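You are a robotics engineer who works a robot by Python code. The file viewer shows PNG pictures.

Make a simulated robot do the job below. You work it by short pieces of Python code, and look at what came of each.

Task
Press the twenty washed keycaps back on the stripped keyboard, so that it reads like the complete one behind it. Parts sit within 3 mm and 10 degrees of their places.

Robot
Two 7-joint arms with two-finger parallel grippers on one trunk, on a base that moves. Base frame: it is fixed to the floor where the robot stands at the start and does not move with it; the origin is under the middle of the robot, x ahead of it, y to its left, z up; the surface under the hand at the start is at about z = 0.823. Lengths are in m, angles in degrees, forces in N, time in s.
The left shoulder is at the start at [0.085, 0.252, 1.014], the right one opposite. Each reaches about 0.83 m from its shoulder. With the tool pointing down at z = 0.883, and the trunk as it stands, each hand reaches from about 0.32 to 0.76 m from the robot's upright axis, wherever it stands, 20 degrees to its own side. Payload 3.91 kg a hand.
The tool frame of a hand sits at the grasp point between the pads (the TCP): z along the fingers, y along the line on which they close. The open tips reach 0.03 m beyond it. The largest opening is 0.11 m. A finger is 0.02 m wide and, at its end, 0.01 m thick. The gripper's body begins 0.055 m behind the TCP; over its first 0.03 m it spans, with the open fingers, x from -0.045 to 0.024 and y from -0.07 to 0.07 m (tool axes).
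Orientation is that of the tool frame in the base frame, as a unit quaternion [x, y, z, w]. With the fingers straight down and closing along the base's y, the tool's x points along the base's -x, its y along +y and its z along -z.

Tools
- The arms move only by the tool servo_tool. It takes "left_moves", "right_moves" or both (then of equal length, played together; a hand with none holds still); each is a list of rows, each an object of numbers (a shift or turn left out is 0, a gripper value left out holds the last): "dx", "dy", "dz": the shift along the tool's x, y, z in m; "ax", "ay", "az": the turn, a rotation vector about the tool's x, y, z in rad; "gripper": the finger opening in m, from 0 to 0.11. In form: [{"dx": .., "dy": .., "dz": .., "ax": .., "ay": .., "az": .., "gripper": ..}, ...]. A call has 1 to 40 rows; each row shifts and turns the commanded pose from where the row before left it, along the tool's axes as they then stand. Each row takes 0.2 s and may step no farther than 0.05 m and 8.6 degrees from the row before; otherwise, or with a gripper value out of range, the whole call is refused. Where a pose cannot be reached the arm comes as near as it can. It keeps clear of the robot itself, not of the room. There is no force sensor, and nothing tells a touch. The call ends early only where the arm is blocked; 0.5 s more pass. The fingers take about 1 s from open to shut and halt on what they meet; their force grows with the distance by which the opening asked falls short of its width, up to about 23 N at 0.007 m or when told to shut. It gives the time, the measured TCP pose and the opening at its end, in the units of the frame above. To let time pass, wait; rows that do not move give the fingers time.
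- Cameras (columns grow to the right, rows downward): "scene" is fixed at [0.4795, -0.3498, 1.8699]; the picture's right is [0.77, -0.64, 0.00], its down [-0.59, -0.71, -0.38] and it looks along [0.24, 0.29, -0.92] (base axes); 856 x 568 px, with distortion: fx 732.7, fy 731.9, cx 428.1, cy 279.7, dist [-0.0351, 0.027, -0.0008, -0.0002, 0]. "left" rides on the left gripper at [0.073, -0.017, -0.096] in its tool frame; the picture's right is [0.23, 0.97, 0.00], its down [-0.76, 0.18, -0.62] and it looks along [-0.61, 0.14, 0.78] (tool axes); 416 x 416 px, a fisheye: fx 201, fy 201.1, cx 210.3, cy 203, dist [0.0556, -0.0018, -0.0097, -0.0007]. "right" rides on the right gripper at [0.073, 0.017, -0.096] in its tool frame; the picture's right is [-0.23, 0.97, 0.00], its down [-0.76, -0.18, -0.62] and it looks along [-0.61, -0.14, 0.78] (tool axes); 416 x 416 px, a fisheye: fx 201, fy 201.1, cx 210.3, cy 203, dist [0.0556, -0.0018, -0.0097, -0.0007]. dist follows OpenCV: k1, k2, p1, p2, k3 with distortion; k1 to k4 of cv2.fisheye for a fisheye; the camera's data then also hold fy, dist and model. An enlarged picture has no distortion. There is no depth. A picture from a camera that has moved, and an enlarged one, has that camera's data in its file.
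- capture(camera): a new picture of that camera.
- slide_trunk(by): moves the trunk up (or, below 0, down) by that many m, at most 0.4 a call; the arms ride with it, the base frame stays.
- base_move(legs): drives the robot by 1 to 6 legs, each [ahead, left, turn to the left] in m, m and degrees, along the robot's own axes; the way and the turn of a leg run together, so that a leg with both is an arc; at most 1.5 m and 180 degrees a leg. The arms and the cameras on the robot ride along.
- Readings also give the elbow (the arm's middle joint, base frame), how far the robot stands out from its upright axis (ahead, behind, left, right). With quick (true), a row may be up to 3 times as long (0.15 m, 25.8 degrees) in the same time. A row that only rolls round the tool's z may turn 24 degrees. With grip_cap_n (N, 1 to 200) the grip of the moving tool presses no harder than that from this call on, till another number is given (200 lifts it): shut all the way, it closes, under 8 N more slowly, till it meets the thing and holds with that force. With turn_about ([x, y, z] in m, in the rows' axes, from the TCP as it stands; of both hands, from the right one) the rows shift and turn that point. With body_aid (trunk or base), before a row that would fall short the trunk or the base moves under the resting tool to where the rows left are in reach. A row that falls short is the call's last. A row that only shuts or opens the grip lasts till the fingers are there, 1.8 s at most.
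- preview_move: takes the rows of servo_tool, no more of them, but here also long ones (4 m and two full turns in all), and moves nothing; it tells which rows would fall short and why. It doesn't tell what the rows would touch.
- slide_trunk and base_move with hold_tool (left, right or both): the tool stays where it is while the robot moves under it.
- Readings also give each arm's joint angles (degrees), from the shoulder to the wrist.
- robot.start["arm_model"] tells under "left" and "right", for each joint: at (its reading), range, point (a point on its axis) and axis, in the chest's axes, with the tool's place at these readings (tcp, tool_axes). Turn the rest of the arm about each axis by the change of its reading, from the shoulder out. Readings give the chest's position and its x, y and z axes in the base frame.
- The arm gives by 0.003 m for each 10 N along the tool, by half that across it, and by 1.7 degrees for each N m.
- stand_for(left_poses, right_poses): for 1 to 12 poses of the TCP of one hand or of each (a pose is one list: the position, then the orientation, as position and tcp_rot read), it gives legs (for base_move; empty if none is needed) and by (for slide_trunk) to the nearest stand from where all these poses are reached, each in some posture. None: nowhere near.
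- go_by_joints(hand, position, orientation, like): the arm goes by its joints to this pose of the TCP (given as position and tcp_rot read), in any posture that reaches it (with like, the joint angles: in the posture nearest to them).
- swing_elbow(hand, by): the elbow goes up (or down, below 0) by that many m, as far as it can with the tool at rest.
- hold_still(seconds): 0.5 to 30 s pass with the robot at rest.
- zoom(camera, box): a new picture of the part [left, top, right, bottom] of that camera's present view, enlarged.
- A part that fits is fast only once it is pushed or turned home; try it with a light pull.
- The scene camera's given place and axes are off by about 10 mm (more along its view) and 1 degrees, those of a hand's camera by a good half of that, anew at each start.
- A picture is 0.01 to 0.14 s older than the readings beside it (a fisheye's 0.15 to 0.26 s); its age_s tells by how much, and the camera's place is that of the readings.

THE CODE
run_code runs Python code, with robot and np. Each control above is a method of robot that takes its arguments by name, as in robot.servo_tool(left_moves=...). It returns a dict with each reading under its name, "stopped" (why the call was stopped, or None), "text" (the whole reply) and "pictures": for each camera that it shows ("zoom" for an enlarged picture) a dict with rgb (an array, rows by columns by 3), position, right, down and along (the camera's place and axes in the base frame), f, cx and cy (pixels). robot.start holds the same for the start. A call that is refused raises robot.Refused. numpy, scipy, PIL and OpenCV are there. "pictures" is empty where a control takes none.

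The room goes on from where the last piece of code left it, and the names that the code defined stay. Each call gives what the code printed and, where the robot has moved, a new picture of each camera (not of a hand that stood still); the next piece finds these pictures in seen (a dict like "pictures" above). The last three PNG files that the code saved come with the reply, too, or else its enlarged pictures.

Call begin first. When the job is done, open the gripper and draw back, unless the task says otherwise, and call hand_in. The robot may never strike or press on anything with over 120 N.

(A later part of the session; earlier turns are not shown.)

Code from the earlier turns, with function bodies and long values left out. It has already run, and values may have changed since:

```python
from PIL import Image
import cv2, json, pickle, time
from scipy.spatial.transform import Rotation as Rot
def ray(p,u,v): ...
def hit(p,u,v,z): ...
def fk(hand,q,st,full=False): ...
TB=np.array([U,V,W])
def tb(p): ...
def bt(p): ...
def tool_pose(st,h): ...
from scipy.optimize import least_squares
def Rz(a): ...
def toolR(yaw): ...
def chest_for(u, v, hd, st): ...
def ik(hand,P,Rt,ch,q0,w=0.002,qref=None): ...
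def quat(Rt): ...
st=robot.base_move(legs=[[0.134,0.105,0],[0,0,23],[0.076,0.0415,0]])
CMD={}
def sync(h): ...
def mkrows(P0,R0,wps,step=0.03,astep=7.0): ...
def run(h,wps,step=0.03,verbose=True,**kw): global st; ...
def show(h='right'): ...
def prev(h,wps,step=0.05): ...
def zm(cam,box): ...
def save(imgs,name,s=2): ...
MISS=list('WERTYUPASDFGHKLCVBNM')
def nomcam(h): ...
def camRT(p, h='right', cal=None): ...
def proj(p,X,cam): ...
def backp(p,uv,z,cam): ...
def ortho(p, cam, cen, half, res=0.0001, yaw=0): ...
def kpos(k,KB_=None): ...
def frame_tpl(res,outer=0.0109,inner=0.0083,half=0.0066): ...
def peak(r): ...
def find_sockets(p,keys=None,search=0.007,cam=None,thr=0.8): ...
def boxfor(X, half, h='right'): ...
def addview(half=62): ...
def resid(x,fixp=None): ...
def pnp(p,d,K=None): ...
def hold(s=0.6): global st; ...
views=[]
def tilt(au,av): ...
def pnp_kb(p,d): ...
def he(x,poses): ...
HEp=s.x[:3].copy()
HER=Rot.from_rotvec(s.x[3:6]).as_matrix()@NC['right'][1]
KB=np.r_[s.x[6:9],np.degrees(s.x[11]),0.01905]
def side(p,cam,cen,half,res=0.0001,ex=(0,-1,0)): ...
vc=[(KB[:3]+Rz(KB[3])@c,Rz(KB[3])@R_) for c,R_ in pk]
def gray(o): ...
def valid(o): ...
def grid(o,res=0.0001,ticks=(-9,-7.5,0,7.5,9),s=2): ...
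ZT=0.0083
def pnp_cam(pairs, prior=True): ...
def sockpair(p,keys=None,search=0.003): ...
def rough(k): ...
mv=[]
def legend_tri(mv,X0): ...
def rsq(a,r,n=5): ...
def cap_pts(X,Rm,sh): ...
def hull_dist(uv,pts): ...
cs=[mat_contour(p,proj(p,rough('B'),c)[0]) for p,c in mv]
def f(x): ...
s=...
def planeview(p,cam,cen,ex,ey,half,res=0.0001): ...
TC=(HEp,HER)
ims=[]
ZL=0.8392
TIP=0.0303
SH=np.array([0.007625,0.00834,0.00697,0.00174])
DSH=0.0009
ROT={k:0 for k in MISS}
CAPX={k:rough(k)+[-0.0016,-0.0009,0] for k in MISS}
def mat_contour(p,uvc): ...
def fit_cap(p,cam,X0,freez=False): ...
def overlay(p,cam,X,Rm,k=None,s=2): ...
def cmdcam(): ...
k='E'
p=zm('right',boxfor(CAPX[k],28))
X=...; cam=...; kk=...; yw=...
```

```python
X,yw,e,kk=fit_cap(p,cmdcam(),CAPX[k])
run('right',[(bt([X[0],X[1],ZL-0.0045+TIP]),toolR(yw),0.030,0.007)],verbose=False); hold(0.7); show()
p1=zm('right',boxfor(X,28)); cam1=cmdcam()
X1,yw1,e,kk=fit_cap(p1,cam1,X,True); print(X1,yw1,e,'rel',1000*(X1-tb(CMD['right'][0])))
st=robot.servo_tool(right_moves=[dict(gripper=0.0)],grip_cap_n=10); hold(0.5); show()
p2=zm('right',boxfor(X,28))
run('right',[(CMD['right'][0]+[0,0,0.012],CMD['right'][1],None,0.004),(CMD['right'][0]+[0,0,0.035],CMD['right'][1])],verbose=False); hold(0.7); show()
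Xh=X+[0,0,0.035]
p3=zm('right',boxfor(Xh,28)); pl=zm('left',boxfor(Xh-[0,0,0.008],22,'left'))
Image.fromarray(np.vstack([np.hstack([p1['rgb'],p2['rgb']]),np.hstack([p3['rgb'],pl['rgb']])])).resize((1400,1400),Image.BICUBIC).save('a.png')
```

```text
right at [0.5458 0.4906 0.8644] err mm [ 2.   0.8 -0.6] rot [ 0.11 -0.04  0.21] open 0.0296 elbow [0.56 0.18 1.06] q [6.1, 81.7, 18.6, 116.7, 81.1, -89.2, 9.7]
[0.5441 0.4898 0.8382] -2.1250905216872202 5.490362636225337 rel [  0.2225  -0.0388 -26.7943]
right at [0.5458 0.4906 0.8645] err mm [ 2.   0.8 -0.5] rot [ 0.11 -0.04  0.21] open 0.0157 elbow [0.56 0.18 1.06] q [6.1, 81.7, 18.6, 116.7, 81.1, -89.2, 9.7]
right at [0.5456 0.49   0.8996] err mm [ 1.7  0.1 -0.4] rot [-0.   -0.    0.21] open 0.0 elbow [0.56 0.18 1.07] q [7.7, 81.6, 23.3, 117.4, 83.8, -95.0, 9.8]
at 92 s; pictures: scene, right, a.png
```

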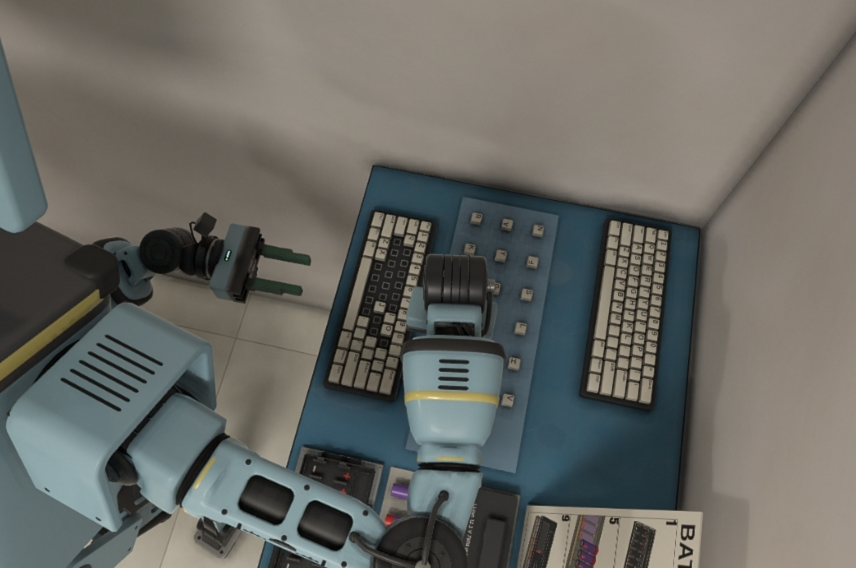

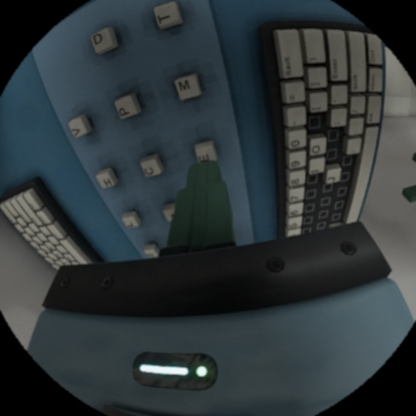

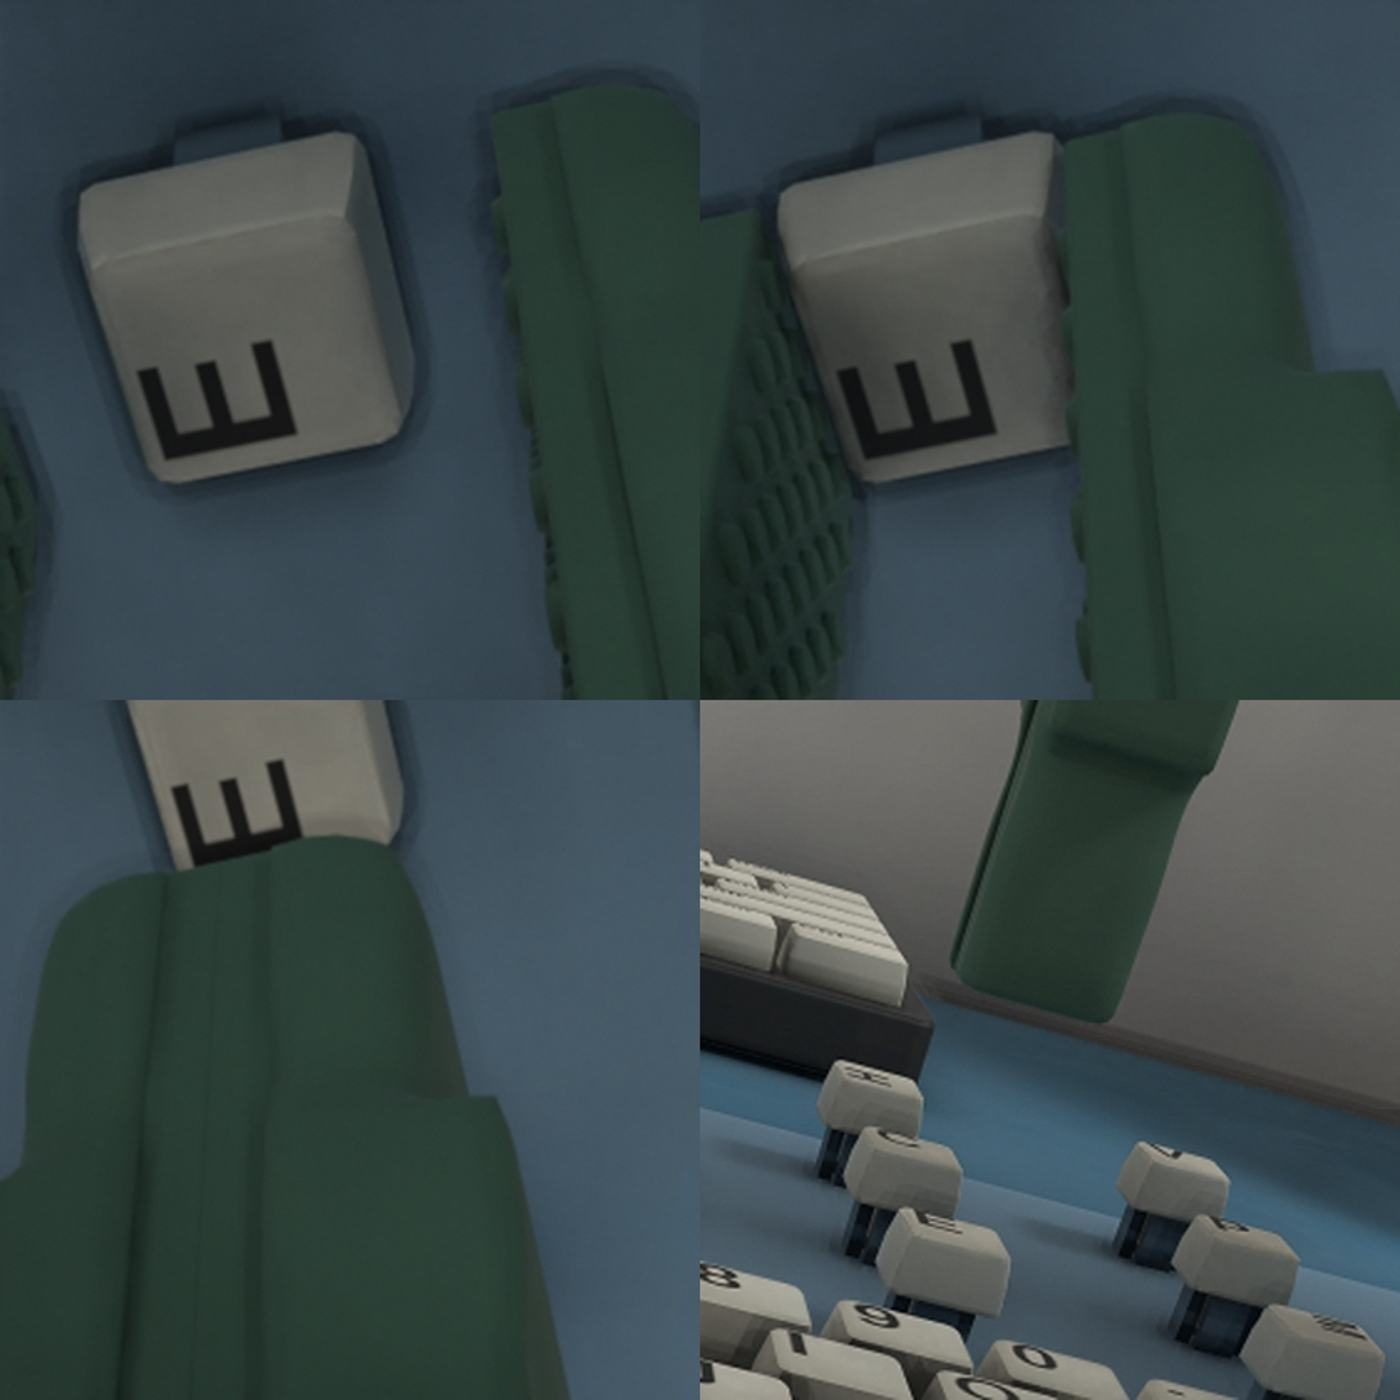

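```python
run('right',[(bt([X[0],X[1],0.895]),toolR(yw),0.03)],verbose=False); hold(0.5)
run('right',[(bt([X[0],X[1],0.878]),toolR(yw),0.03)],verbose=False); hold(0.7); show()
p=zm('right',boxfor(X,28)); X,yw,e,kk=fit_cap(p,cmdcam(),X,True); print(X,yw,e)
run('right',[(bt([X[0],X[1],X[2]-0.005+TIP]),toolR(yw),0.030,0.007)],verbose=False); hold(0.7); show()
st=robot.servo_tool(right_moves=[dict(gripper=0.0)],grip_cap_n=15); show(); hold(1.0); show()
ims=[zm('right',boxfor(X,28))]; bx=boxfor(X,28); iml=[zm('left',boxfor(X,16,'left'))]; bl=boxfor(X,16,'left')
for i in range(2):
    run('right',[(CMD['right'][0]+[0,0,0.0012],CMD['right'][1])],verbose=False); hold(0.6); show()
    ims.append(zm('right',bx)); iml.append(zm('left',bl))
Image.fromarray(np.vstack([np.hstack([i['rgb'] for i in ims]),np.hstack([i['rgb'] for i in iml])])).resize((1664,1110),Image.BICUBIC).save('a.png')
```

```text
right at [0.5453 0.4908 0.8776] err mm [ 1.5  0.9 -0.4] rot [-0.   -0.    0.21] open 0.0301 elbow [0.56 0.18 1.06] q [6.8, 81.5, 20.3, 117.0, 81.9, -91.5, 9.7]
[0.5442 0.4892 0.8397] -1.0016237821439193 1.17166471064755
right at [0.5449 0.4904 0.8648] err mm [ 0.7  1.1 -0.2] rot [0.  0.  0.1] open 0.0301 elbow [0.56 0.19 1.07] q [3.9, 82.4, 20.2, 116.8, 81.5, -88.4, 9.8]
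right at [0.5448 0.4904 0.865 ] err mm [ 0.6  1.2 -0. ] rot [0.  0.  0.1] open 0.0157 elbow [0.56 0.19 1.07] q [3.9, 82.4, 20.2, 116.8, 81.5, -88.5, 9.8]
right at [0.5448 0.4904 0.8651] err mm [0.6 1.2 0.1] rot [0.  0.  0.1] open 0.0156 elbow [0.56 0.18 1.07] q [4.0, 82.4, 20.2, 116.8, 81.5, -88.5, 9.8]
right at [0.5454 0.4909 0.869 ] err mm [1.3 1.7 2.8] rot [ 0.47 -0.05  0.1 ] open 0.0141 elbow [0.56 0.18 1.07] q [4.1, 82.0, 20.9, 116.8, 81.5, -89.0, 9.6]
right at [0.5457 0.4898 0.8692] err mm [1.6 0.6 1.8] rot [ 0.36 -0.01 -0.01] open 0.0 elbow [0.56 0.18 1.06] q [4.2, 81.9, 21.2, 116.8, 81.6, -89.4, 9.6]
at 102 s; pictures: scene, right, a.png
```

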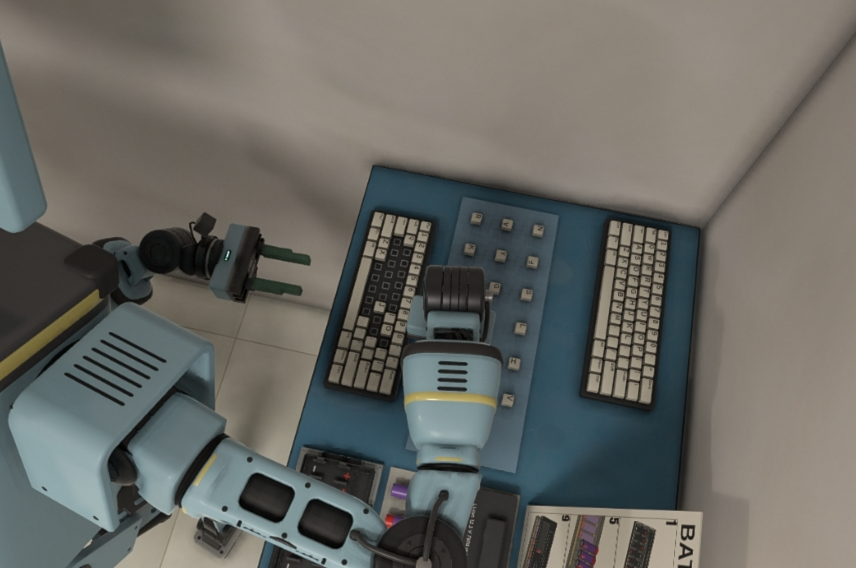

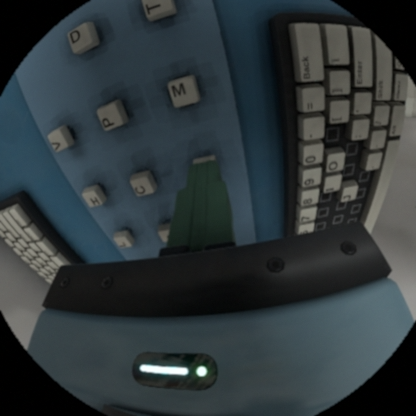

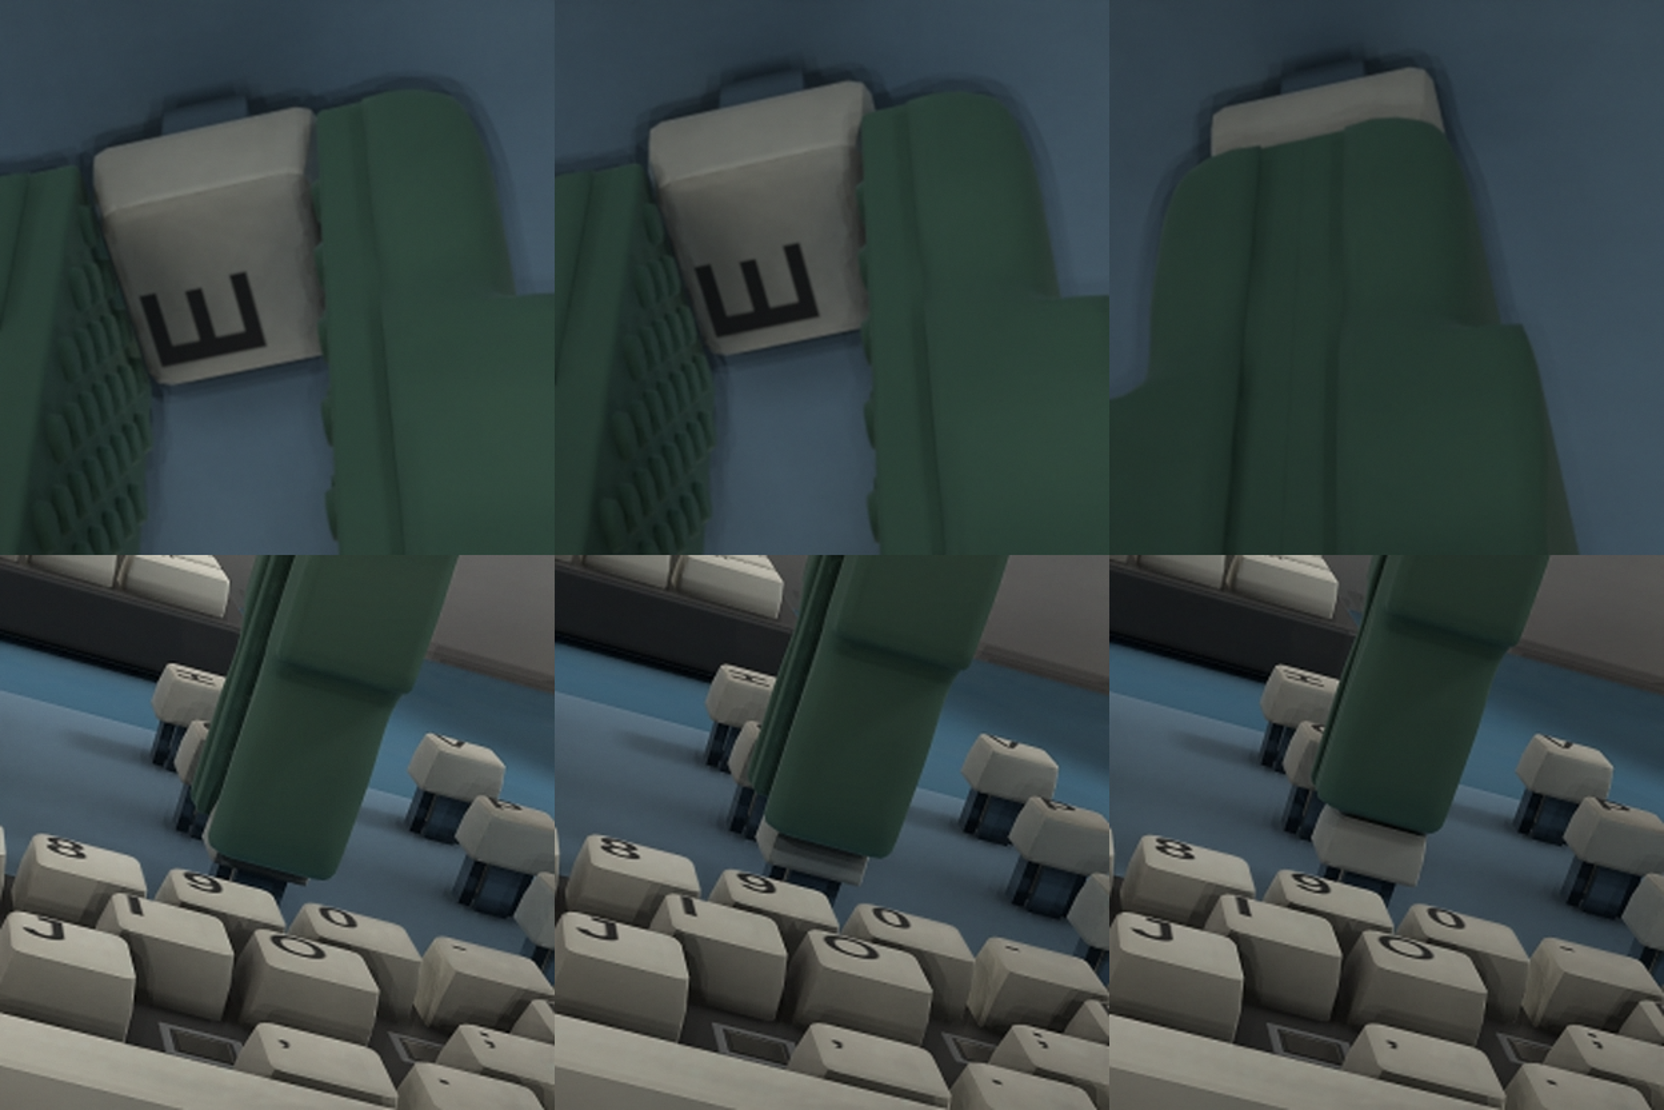

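```python
run('right',[(bt([X[0],X[1],0.878]),toolR(yw))],verbose=False)
run('right',[(bt([X[0],X[1],0.878]),toolR(yw),0.03)],verbose=False); hold(0.7); show()
p=zm('right',boxfor(X,28)); X,yw,e,kk=fit_cap(p,cmdcam(),X,True); print(X,yw,e)
run('right',[(bt([X[0],X[1],X[2]-0.008+TIP]),toolR(yw),0.030,0.007)],verbose=False); hold(0.7); show()
st=robot.servo_tool(right_moves=[dict(gripper=0.0)],grip_cap_n=5); show(); hold(1.0); show()
bx=boxfor(X,28); ims=[zm('right',bx)]; bl=boxfor(X,16,'left'); iml=[zm('left',bl)]
for i in range(2):
    run('right',[(CMD['right'][0]+[0,0,0.0012],CMD['right'][1])],verbose=False); show(); hold(0.6); show()
    ims.append(zm('right',bx)); iml.append(zm('left',bl))
Image.fromarray(np.vstack([np.hstack([i['rgb'] for i in ims]),np.hstack([i['rgb'] for i in iml])])).resize((1664,1110),Image.BICUBIC).save('a.png')
```

```text
right at [0.5459 0.4906 0.8778] err mm [ 1.7  1.3 -0.2] rot [ 0.22 -0.08 -0.01] open 0.0299 elbow [0.56 0.18 1.07] q [4.7, 82.1, 22.0, 117.1, 82.4, -90.8, 9.8]
[0.5441 0.4878 0.8393] -1.3826444852460422 1.1026744288755241
right at [0.5438 0.4889 0.8609] err mm [-0.2  1.1 -0.7] rot [0.25 0.03 0.01] open 0.0299 elbow [0.56 0.18 1.06] q [4.0, 81.9, 19.8, 116.8, 81.0, -88.3, 10.3]
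right at [0.5439 0.4888 0.861 ] err mm [-0.2  1.  -0.6] rot [0.25 0.03 0.01] open 0.0161 elbow [0.56 0.18 1.06] q [4.0, 81.9, 19.8, 116.8, 80.9, -88.3, 10.3]
right at [0.5439 0.4888 0.8609] err mm [-0.2  1.  -0.7] rot [0.25 0.03 0.01] open 0.0161 elbow [0.56 0.18 1.06] q [4.0, 81.9, 19.8, 116.8, 80.9, -88.3, 10.3]
right at [0.5447 0.4887 0.8628] err mm [ 0.6  0.9 -0. ] rot [0.25 0.03 0.01] open 0.0161 elbow [0.56 0.18 1.06] q [4.1, 81.9, 20.0, 116.8, 81.0, -88.5, 10.3]
right at [0.5446 0.4888 0.8628] err mm [ 0.6  1.  -0. ] rot [0.25 0.03 0.01] open 0.0161 elbow [0.56 0.18 1.06] q [4.1, 81.9, 20.0, 116.8, 81.0, -88.5, 10.3]
right at [0.5449 0.4895 0.8635] err mm [ 0.8  1.6 -0.5] rot [0.25 0.03 0.01] open 0.0161 elbow [0.56 0.18 1.06] q [4.1, 81.8, 20.1, 116.9, 81.1, -88.7, 10.2]
right at [0.5449 0.4895 0.8635] err mm [ 0.8  1.6 -0.5] rot [0.25 0.03 0.01] open 0.0161 elbow [0.56 0.18 1.06] q [4.1, 81.8, 20.1, 116.9, 81.1, -88.7, 10.3]
at 111 s; pictures: scene, right, a.png
```

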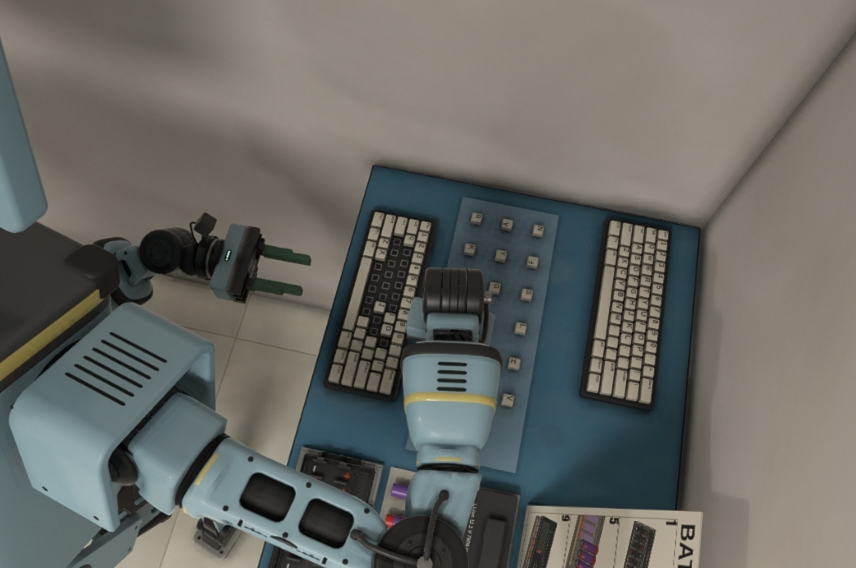

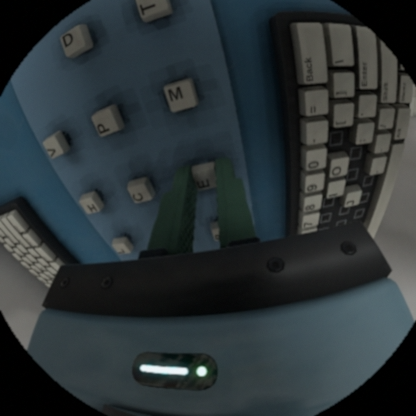

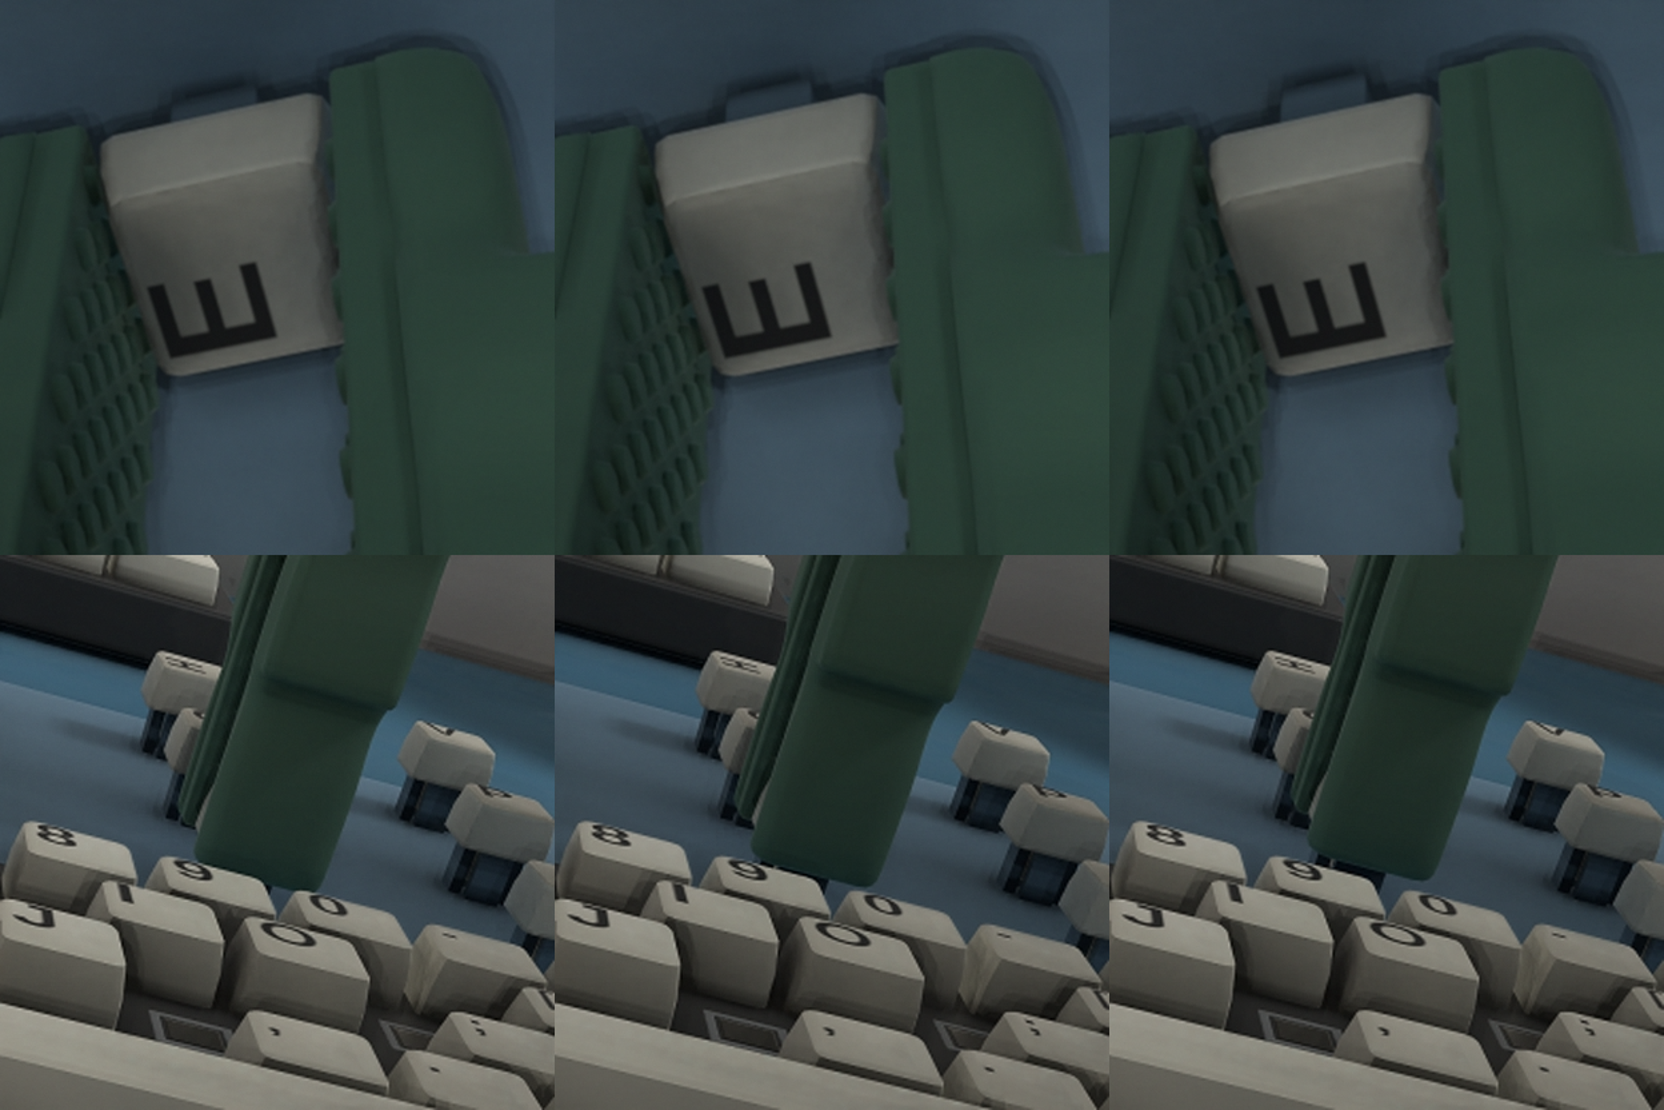

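```python
run('right',[(CMD['right'][0]+[0,0,0.010],CMD['right'][1],None,0.004),(bt([X[0],X[1],0.90]),CMD['right'][1])],verbose=False); hold(0.6); show()
pa=zm('right',bx)
run('right',[(bt([0.50,0.53,0.92]),toolR(-1)),(bt([0.40,0.56,0.945]),toolR(-1))],verbose=False); hold(0.6); show()
pb=zm('right',bx)
Xh=tb(CMD['right'][0])-[0,0,0.032]
pc=zm('left',boxfor(Xh,18,'left'))
run('right',[(bt([0.40,0.56,0.945]),toolR(89))],verbose=False); hold(0.6); show()
pd=zm('left',boxfor(Xh,18,'left'))
ims=[side(q,camRT(q,'left'),Xh,0.0208) for q in (pc,pd)]
Image.fromarray(np.vstack([np.hstack([pa['rgb'],pb['rgb']]),np.hstack([i[:416,:416] for i in ims])])).resize((1400,1400),Image.BICUBIC).save('a.png')
```

```text
right at [0.5457 0.4891 0.9001] err mm [1.7 1.3 0.1] rot [0.25 0.03 0.01] open 0.0161 elbow [0.56 0.18 1.06] q [6.0, 81.5, 25.1, 117.7, 83.8, -95.0, 10.3]
right at [0.3999 0.5626 0.9423] err mm [-0.1  2.6 -2.7] rot [ 0.03 -0.25  0.1 ] open 0.0161 elbow [0.54 0.31 1.25] q [-7.0, 121.2, 29.7, 125.9, 104.8, -67.6, 36.2]
right at [0.4006 0.5617 0.9433] err mm [ 0.6  1.7 -1.7] rot [ 0.1   0.05 -0.18] open 0.0161 elbow [0.55 0.31 1.23] q [-12.3, 117.5, 36.2, 125.8, 102.3, -71.5, -52.6]
at 119 s; pictures: scene, right, a.png
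```

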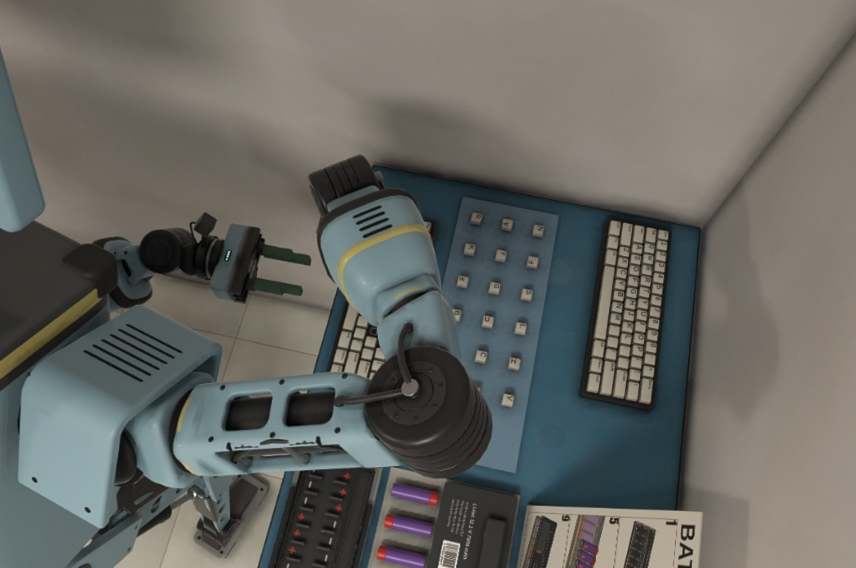

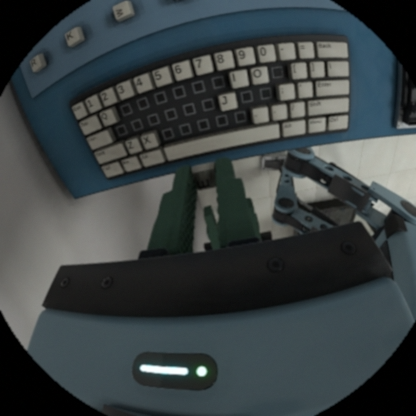

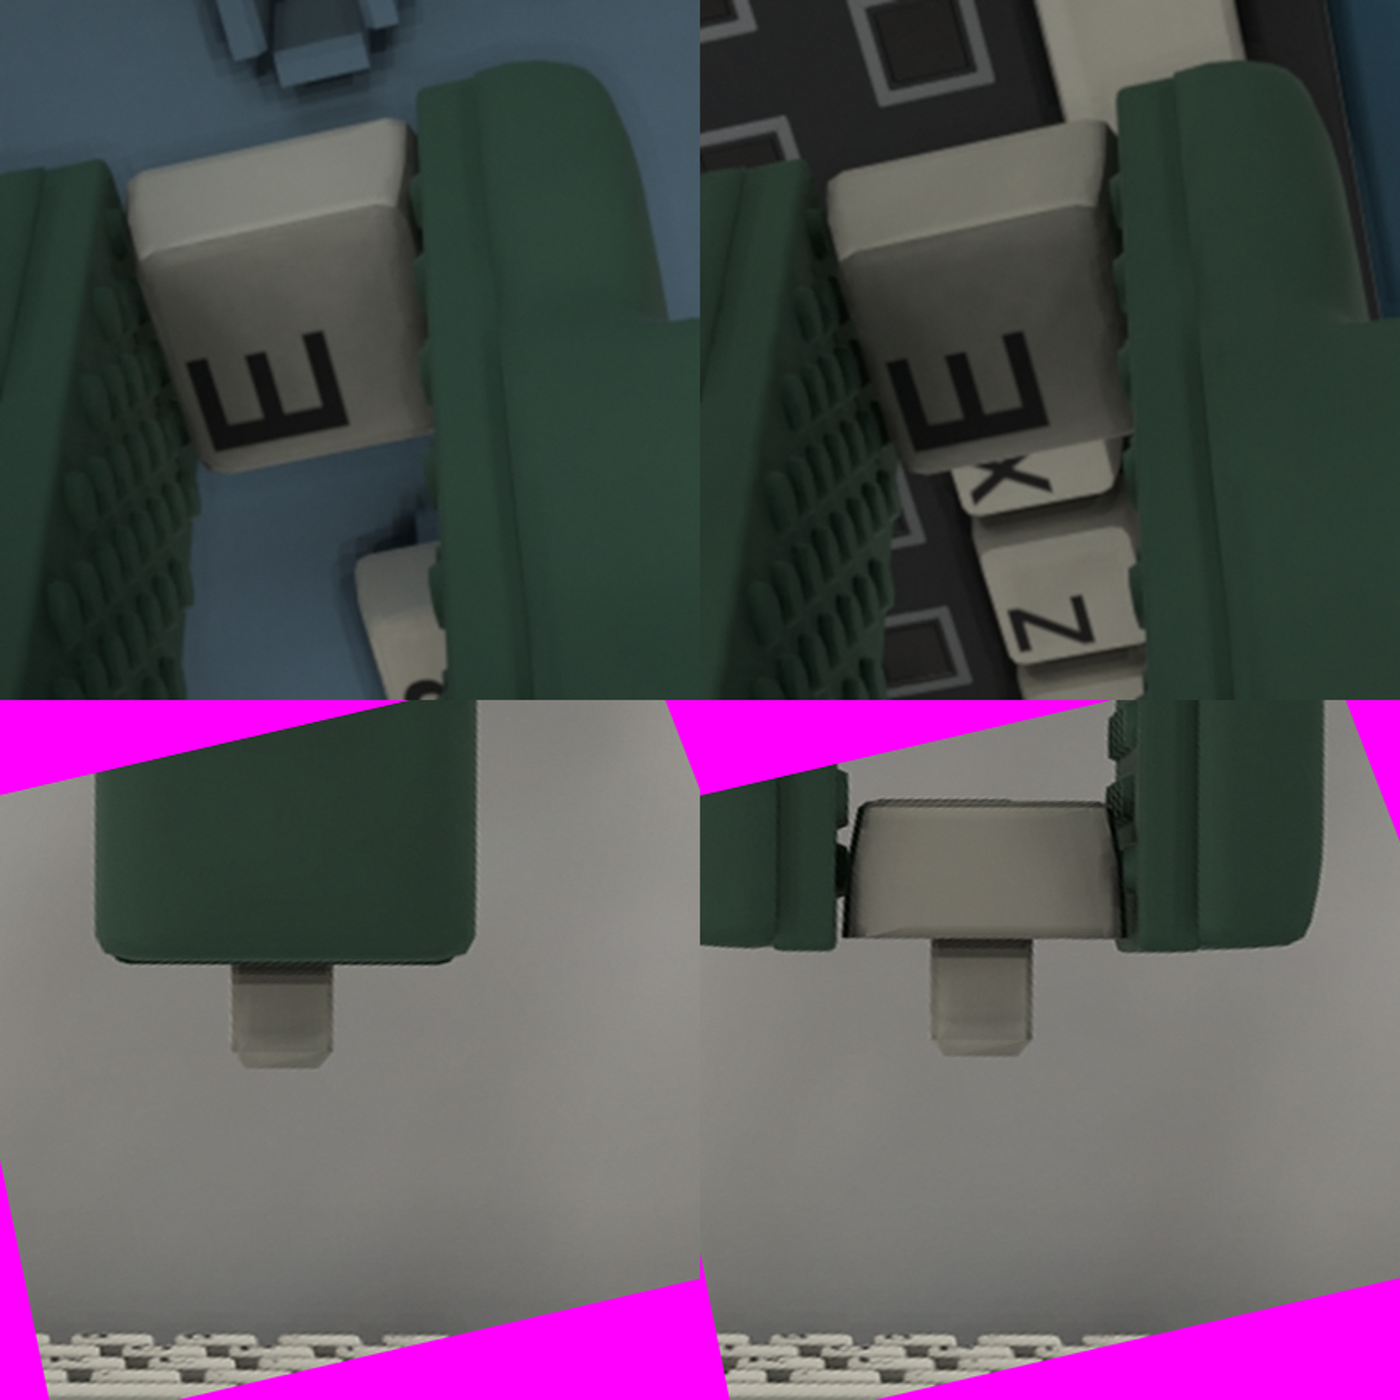

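```python
pics=[zm('right',boxfor(kpos((x,0.5)),48)) for x in (1.5,4.0,6.5,9.0,11.5,13.5)]
prs=[sockpair(p,search=0.004) for p in pics]; prs=[q for q in prs if len(q[1])]
cam,x,e=pnp_cam(prs); print([len(q[1]) for q in prs],x*1000,e,[p['f'] for p in pics])
mos=None
for p in pics:
    o=ortho(p,cam,kpos((7.5,0))+[0,0,ZT],(0.146,0.05),0.0001,KB[3]); m=~((o[...,0]>200)&(o[...,1]<150)&(o[...,2]>200))
    w=cv2.distanceTransform(cv2.erode(m.astype(np.uint8),np.ones((15,15),np.uint8)),cv2.DIST_L2,3)
    if mos is None: mos,wb=o.copy(),w
    else: mos[w>wb]=o[w>wb]; wb=np.maximum(w,wb)
mappics,mapcam=pics,cam
save(mos,'a',0.56)
```

```text
[5, 11, 13, 8, 2] [ 0.0729  1.5248  0.3225  0.169   2.1516 -0.7382] 0.06541772055656271 [561.1, 624.5, 644.1, 584.5, 473.7, 380.7]
at 119 s; pictures: a.png
```

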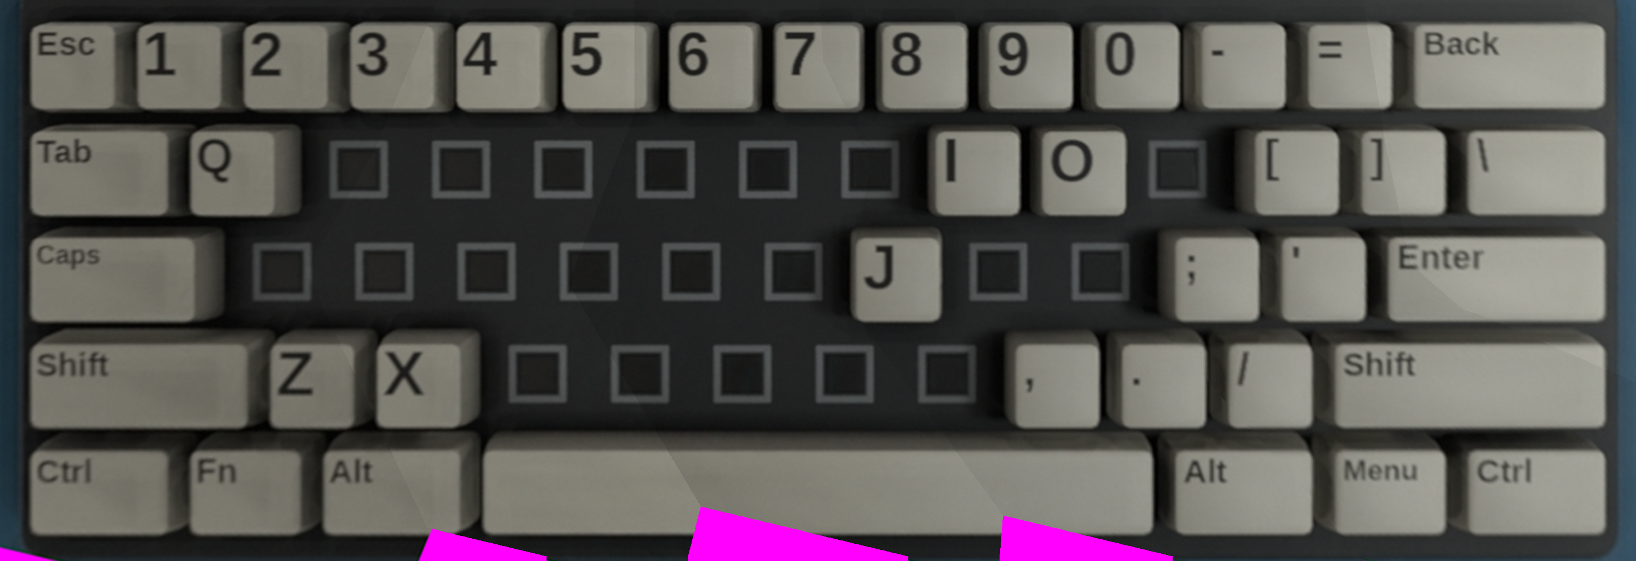

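```python
FIX={}
for i,c in enumerate(['Esc']+list('1234567890-=')): FIX[c]=(i,1,2)
FIX.update({'Back':(13,2,2),'Tab':(0,1.5,1),'Q':(1.5,1,1),'I':(8.5,1,1),'O':(9.5,1,1),'[':(11.5,1,1),']':(12.5,1,1),'bs':(13.5,1.5,1),'Caps':(0,1.75,0),'J':(7.75,1,0),';':(10.75,1,0),"'":(11.75,1,0),'Enter':(12.75,2.25,0),'ShL':(0,2.25,-1),'Z':(2.25,1,-1),'X':(3.25,1,-1),',':(9.25,1,-1),'.':(10.25,1,-1),'/':(11.25,1,-1),'ShR':(12.25,2.75,-1),'CtL':(0,1.5,-2),'Fn':(1.5,1.25,-2),'AlL':(2.75,1.5,-2),'AlR':(10.75,1.5,-2),'Menu':(12.25,1.25,-2),'CtR':(13.5,1.5,-2)})
LEG={}
for k,(l,w,row) in FIX.items():
    X_=kpos((l+w/2,row))+[0,0,ZT]; hx=w*0.01905/2-0.0025
    p=min(mappics,key=lambda p:np.abs(proj(p,kpos((l+0.5,row))+[0,0,ZT],mapcam)[0]-208).max())
    o=ortho(p,mapcam,X_,(hx,0.007),0.0001,KB[3]); g=gray(o); m=g<0.62*np.median(g); m[:6]=0;m[-30:]=0;m[:,:4]=0;m[:,-8:]=0;m[:10,:10]=0
    n,lab,stt,_=cv2.connectedComponentsWithStats(m.astype(np.uint8)); m=np.isin(lab,[i for i in range(1,n) if stt[i,4]>40])
    ys,xs=np.nonzero(m); pad=8 if len(ys)>800 else 14
    x0,x1,y0,y1=max(xs.min()-pad,1),min(xs.max()+pad,g.shape[1]-2),max(ys.min()-pad,1),ys.max()+pad
    x1-=(x1-x0)%2; y1-=(y1-y0)%2
    cx,cy=(x0+x1)/2-(g.shape[1]-1)/2,(y0+y1)/2-(g.shape[0]-1)/2
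    LEG[k]=(X_+Rz(KB[3])@np.array([-cy*1e-4,-cx*1e-4,0]),g[y0:y1+1,x0:x1+1].copy())
def legpair(p,cam=None,search=0.003,thr=0.9,names=False):
    cam=camRT(p) if cam is None else cam; Xs=[];uvs=[];ns=[]
    for k,(X_,t) in LEG.items():
        if (X_-cam[0])@cam[1][:,2]<0.02: continue
        uv=proj(p,X_,cam)[0]
        if not(8<uv[0]<408 and 8<uv[1]<408): continue
        o=ortho(p,cam,X_,((t.shape[1]-1)/2*1e-4+search,(t.shape[0]-1)/2*1e-4+search),0.0001,KB[3])
        dx,dy,s=peak(cv2.matchTemplate(gray(o),t,cv2.TM_CCOEFF_NORMED))
        if s>thr and max(abs(dx),abs(dy))<search*1e4-1:
            Xs.append(X_); uvs.append(proj(p,X_+Rz(KB[3])@np.array([-dy*1e-4,-dx*1e-4,0]),cam)[0]); ns.append(k)
    return (p,np.array(Xs),np.array(uvs),ns) if names else (p,np.array(Xs),np.array(uvs))
for (p,d,_),c in zip(views,vc):
    pr=legpair(p); cam,x,e=pnp_cam([pr]); tip=lambda c:c[0]+c[1]@HER.T@(np.array([0,0,0.035])-HEp)
    print(len(pr[1]),round(e,2),np.round(1000*(tip(cam)-tip(c)),2))
```

```text
11 0.05 [ 0.   -0.03 -0.05]
9 0.04 [-0.02 -0.06 -0.02]
8 0.06 [-0.01 -0.03  0.04]
7 0.06 [ 0.02 -0.03 -0.01]
11 0.05 [ 0.02  0.01 -0.06]
16 0.04 [0.05 0.02 0.06]
10 0.04 [-0.06 -0.02  0.04]
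10 0.03 [-0.02  0.02  0.09]
9 0.05 [ 0.   -0.03 -0.03]
11 0.06 [ 0.03 -0.03 -0.04]
9 0.04 [ 0.08 -0.05  0.03]
11 0.04 [-0.03 -0.01 -0.06]
11 0.05 [-0.01  0.04  0.03]
10 0.04 [-0.05  0.07 -0.01]
11 0.04 [-0.04  0.    0.04]
11 0.05 [-0.05  0.04 -0.02]
at 119 s; pictures: none, as the robot has not moved
```

```python
from scipy.ndimage import map_coordinates
T0=TB@toolR(0); HC=(T0@HEp,T0@HER)   # camera with the TCP at the origin, yaw 0
def make_tpl(p,cam,X,yw):
    res=0.0001; o=ortho(p,cam,X,0.0068,res,yw); g=gray(o); m=(g<0.6*np.median(g)).astype(np.uint8)
    m[:3]=0;m[-3:]=0;m[:,:3]=0;m[:,-3:]=0
    m=cv2.morphologyEx(m,cv2.MORPH_OPEN,np.ones((3,3),np.uint8))
    band=(cv2.dilate(m,np.ones((11,11),np.uint8))>0)&~(cv2.erode(m,np.ones((9,9),np.uint8))>0)
    ys,xs=np.nonzero(band); n=(g.shape[0]-1)/2
    return dict(pts=np.c_[-(ys-n)*res,-(xs-n)*res,np.zeros(len(xs))],val=cv2.GaussianBlur(g,(0,0),0.8)[ys,xs],img=o,g=g,m=m)
def fit_legend(p,cam,tpl,X0,R0=np.eye(3),dof=6,search=0.003):
    # coarse
    ys,xs=np.nonzero(tpl['m']); y0,y1,x0,x1=max(ys.min()-5,0),ys.max()+6,max(xs.min()-5,0),xs.max()+6
    t=tpl['g'][y0:y1,x0:x1]; yw=np.degrees(np.arctan2(R0[1,0],R0[0,0]))
    o=gray(ortho(p,cam,X0,0.0068+search,0.0001,yw)); r=cv2.matchTemplate(o,t,cv2.TM_CCOEFF_NORMED); j,i=np.unravel_index(np.argmax(r),r.shape); ns=int(round(search*1e4))
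    X0=X0+Rz(yw)@np.array([-(j-y0-ns)*1e-4,-(i-x0-ns)*1e-4,0])
    im=cv2.GaussianBlur(gray(p['rgb']),(0,0),0.9); pts=tpl['pts']; val=tpl['val']
    B=np.c_[val,val*pts[:,0]*100,val*pts[:,1]*100,np.ones(len(val))]; Bp=np.linalg.pinv(B)
    def pose(x): return X0+x[:3]*1e-3,Rot.from_rotvec(np.radians([x[4] if dof==6 else 0,x[5] if dof==6 else 0,x[3]])).as_matrix()@R0
    def f(x):
        X,Rm=pose(x); uv=proj(p,X+pts@Rm.T,cam); v=map_coordinates(im,[uv[:,1],uv[:,0]],order=3 if False else 1,mode='nearest'); c=Bp@v
        return (v-B@c)/abs(c[0])
    s=least_squares(f,np.zeros(6)+1e-3,diff_step=None,x_scale=[.1,.1,.3,1,2,2],loss='soft_l1',f_scale=3)
    X,Rm=pose(s.x); return X,Rm,np.std(s.fun),r.max()
def inhand(p,tpl,depth=0.005,dof=6,v=True):
    X,Rm,e,sc=fit_legend(p,HC,tpl,np.array([0,0,-(TIP-depth)]),dof=dof)
    stem=X+Rm@np.array([0,0,-0.015])
    if v: print(' in hand: top',np.round(X[:2]*1000,2),'depth',round((TIP+X[2])*1000,2),'rot',np.round(np.degrees(Rot.from_matrix(Rm).as_rotvec()),1),'stem',np.round(stem*1000,2),'res',round(e,2),round(sc,2))
    return X,Rm,stem,e,sc
c_=camRT(p); X_,yw_,e,_=fit_cap(p,c_,CAPX['E'],True); TP={'E':make_tpl(p,c_,X_,yw_)}
for q in (p1,p2,pa,pb):
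    inhand(q,TP['E'],0.007); inhand(q,TP['E'],0.007,4)
def locate(near=None,half=55,search=0.003):
    # true TCP pose in the table frame
    P,Rt=tool_pose(st,'right'); c=tb(P+Rt@HEp)
    if near is None:
        kx=np.clip(6.25-(Rz(-KB[3])@((c*0.65+tb(P)*0.35)-KB[:3]))[1]/0.01905,3.0,12.0); near=kpos((kx,0.6))
    p=zm('right',boxfor(near,half)); pr=legpair(p,search=search)
    if len(pr[1])<4:
        p=zm('right',boxfor(near,75)); pr=legpair(p,search=0.005)
    cam,x,e=pnp_cam([pr]); Rt=cam[1]@HER.T
    return dict(P=cam[0]-Rt@HEp,R=Rt,cam=cam,n=len(pr[1]),e=e,p=p)
def servo(Pt,yaw,tol=0.0003,n=4,g=None,v=True,step=0.03,ztol=None,wait=0.5):
    global OFF
    Pt=np.array(Pt,float)
    for i in range(n):
        run('right',[(bt(Pt+OFF),toolR(yaw),g)],step=step,verbose=False); hold(wait)
        L_=locate(); err=L_['P']-Pt
        if v: print('  servo',i,np.round(err*1000,2),'rot',np.round(np.degrees(Rot.from_matrix(L_['R']@(TB@toolR(yaw)).T).as_rotvec()),2),L_['n'],round(L_['e'],2),'off',np.round(OFF*1000,1))
        OFF=OFF-err
        if np.abs(err[:2]).max()<tol and abs(err[2])<(ztol or 2*tol): break
    return L_
OFF=np.zeros(3)
XE=np.array([0.5456,0.4896,ZL])
run('right',[(bt([0.45,0.54,0.92]),toolR(-1))],verbose=False)
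L_=servo([XE[0],XE[1],0.895],-1,tol=0.0001,n=5)
q=zm('right',boxfor(XE,30)); save([grid(ortho(q,L_['cam'],[XE[0],XE[1],0.8310],0.012,0.0001,-1),ticks=(-3.5,0,3.5)),cv2.resize(q['rgb'],(482,482))],'a',1.5)
```

```text
in hand: top [2.2 2.7] depth 7.0 rot [-0. -0. -0.] stem [  2.2   2.7 -38.3] res 302.22 0.21
 in hand: top [2.2 2.7] depth 7.01 rot [ 0.  0. -0.] stem [  2.2    2.7  -38.29] res 301.99 0.21
 in hand: top [2.1 2.6] depth 7.0 rot [-0.  0. -0.] stem [  2.1   2.6 -38.3] res 514.47 0.15
 in hand: top [2.11 2.6 ] depth 7.02 rot [ 0.  0. -0.] stem [  2.11   2.6  -38.28] res 510.19 0.15
 in hand: top [3. 3.] depth 7.0 rot [-0. -0. -0.] stem [  3.    3.  -38.3] res 1858.28 0.11
 in hand: top [3. 3.] depth 7.01 rot [0. 0. 0.] stem [  3.     3.   -38.29] res 1833.87 0.11
 in hand: top [ 1.2 -1.6] depth 7.0 rot [0. 0. 0.] stem [  1.2  -1.6 -38.3] res 366.76 0.09
 in hand: top [ 1.2 -1.6] depth 7.0 rot [0.  0.  0.1] stem [  1.2  -1.6 -38.3] res 362.74 0.09
  servo 0 [ 1.1   1.34 -0.69] rot [ 0.02 -0.18  0.26] 18 0.05 off [0. 0. 0.]
  servo 1 [0.09 0.19 0.37] rot [-0.   -0.22  0.24] 18 0.04 off [-1.1 -1.3  0.7]
  servo 2 [0.12 0.24 0.44] rot [ 0.02 -0.21  0.25] 18 0.05 off [-1.2 -1.5  0.3]
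  servo 3 [-0.85  0.   -0.58] rot [-0.   -0.21  0.25] 18 0.05 off [-1.3 -1.8 -0.1]
  servo 4 [0.14 0.22 0.37] rot [ 0.02 -0.19  0.25] 18 0.07 off [-0.5 -1.8  0.5]
at 127 s; pictures: scene, right, a.png
```

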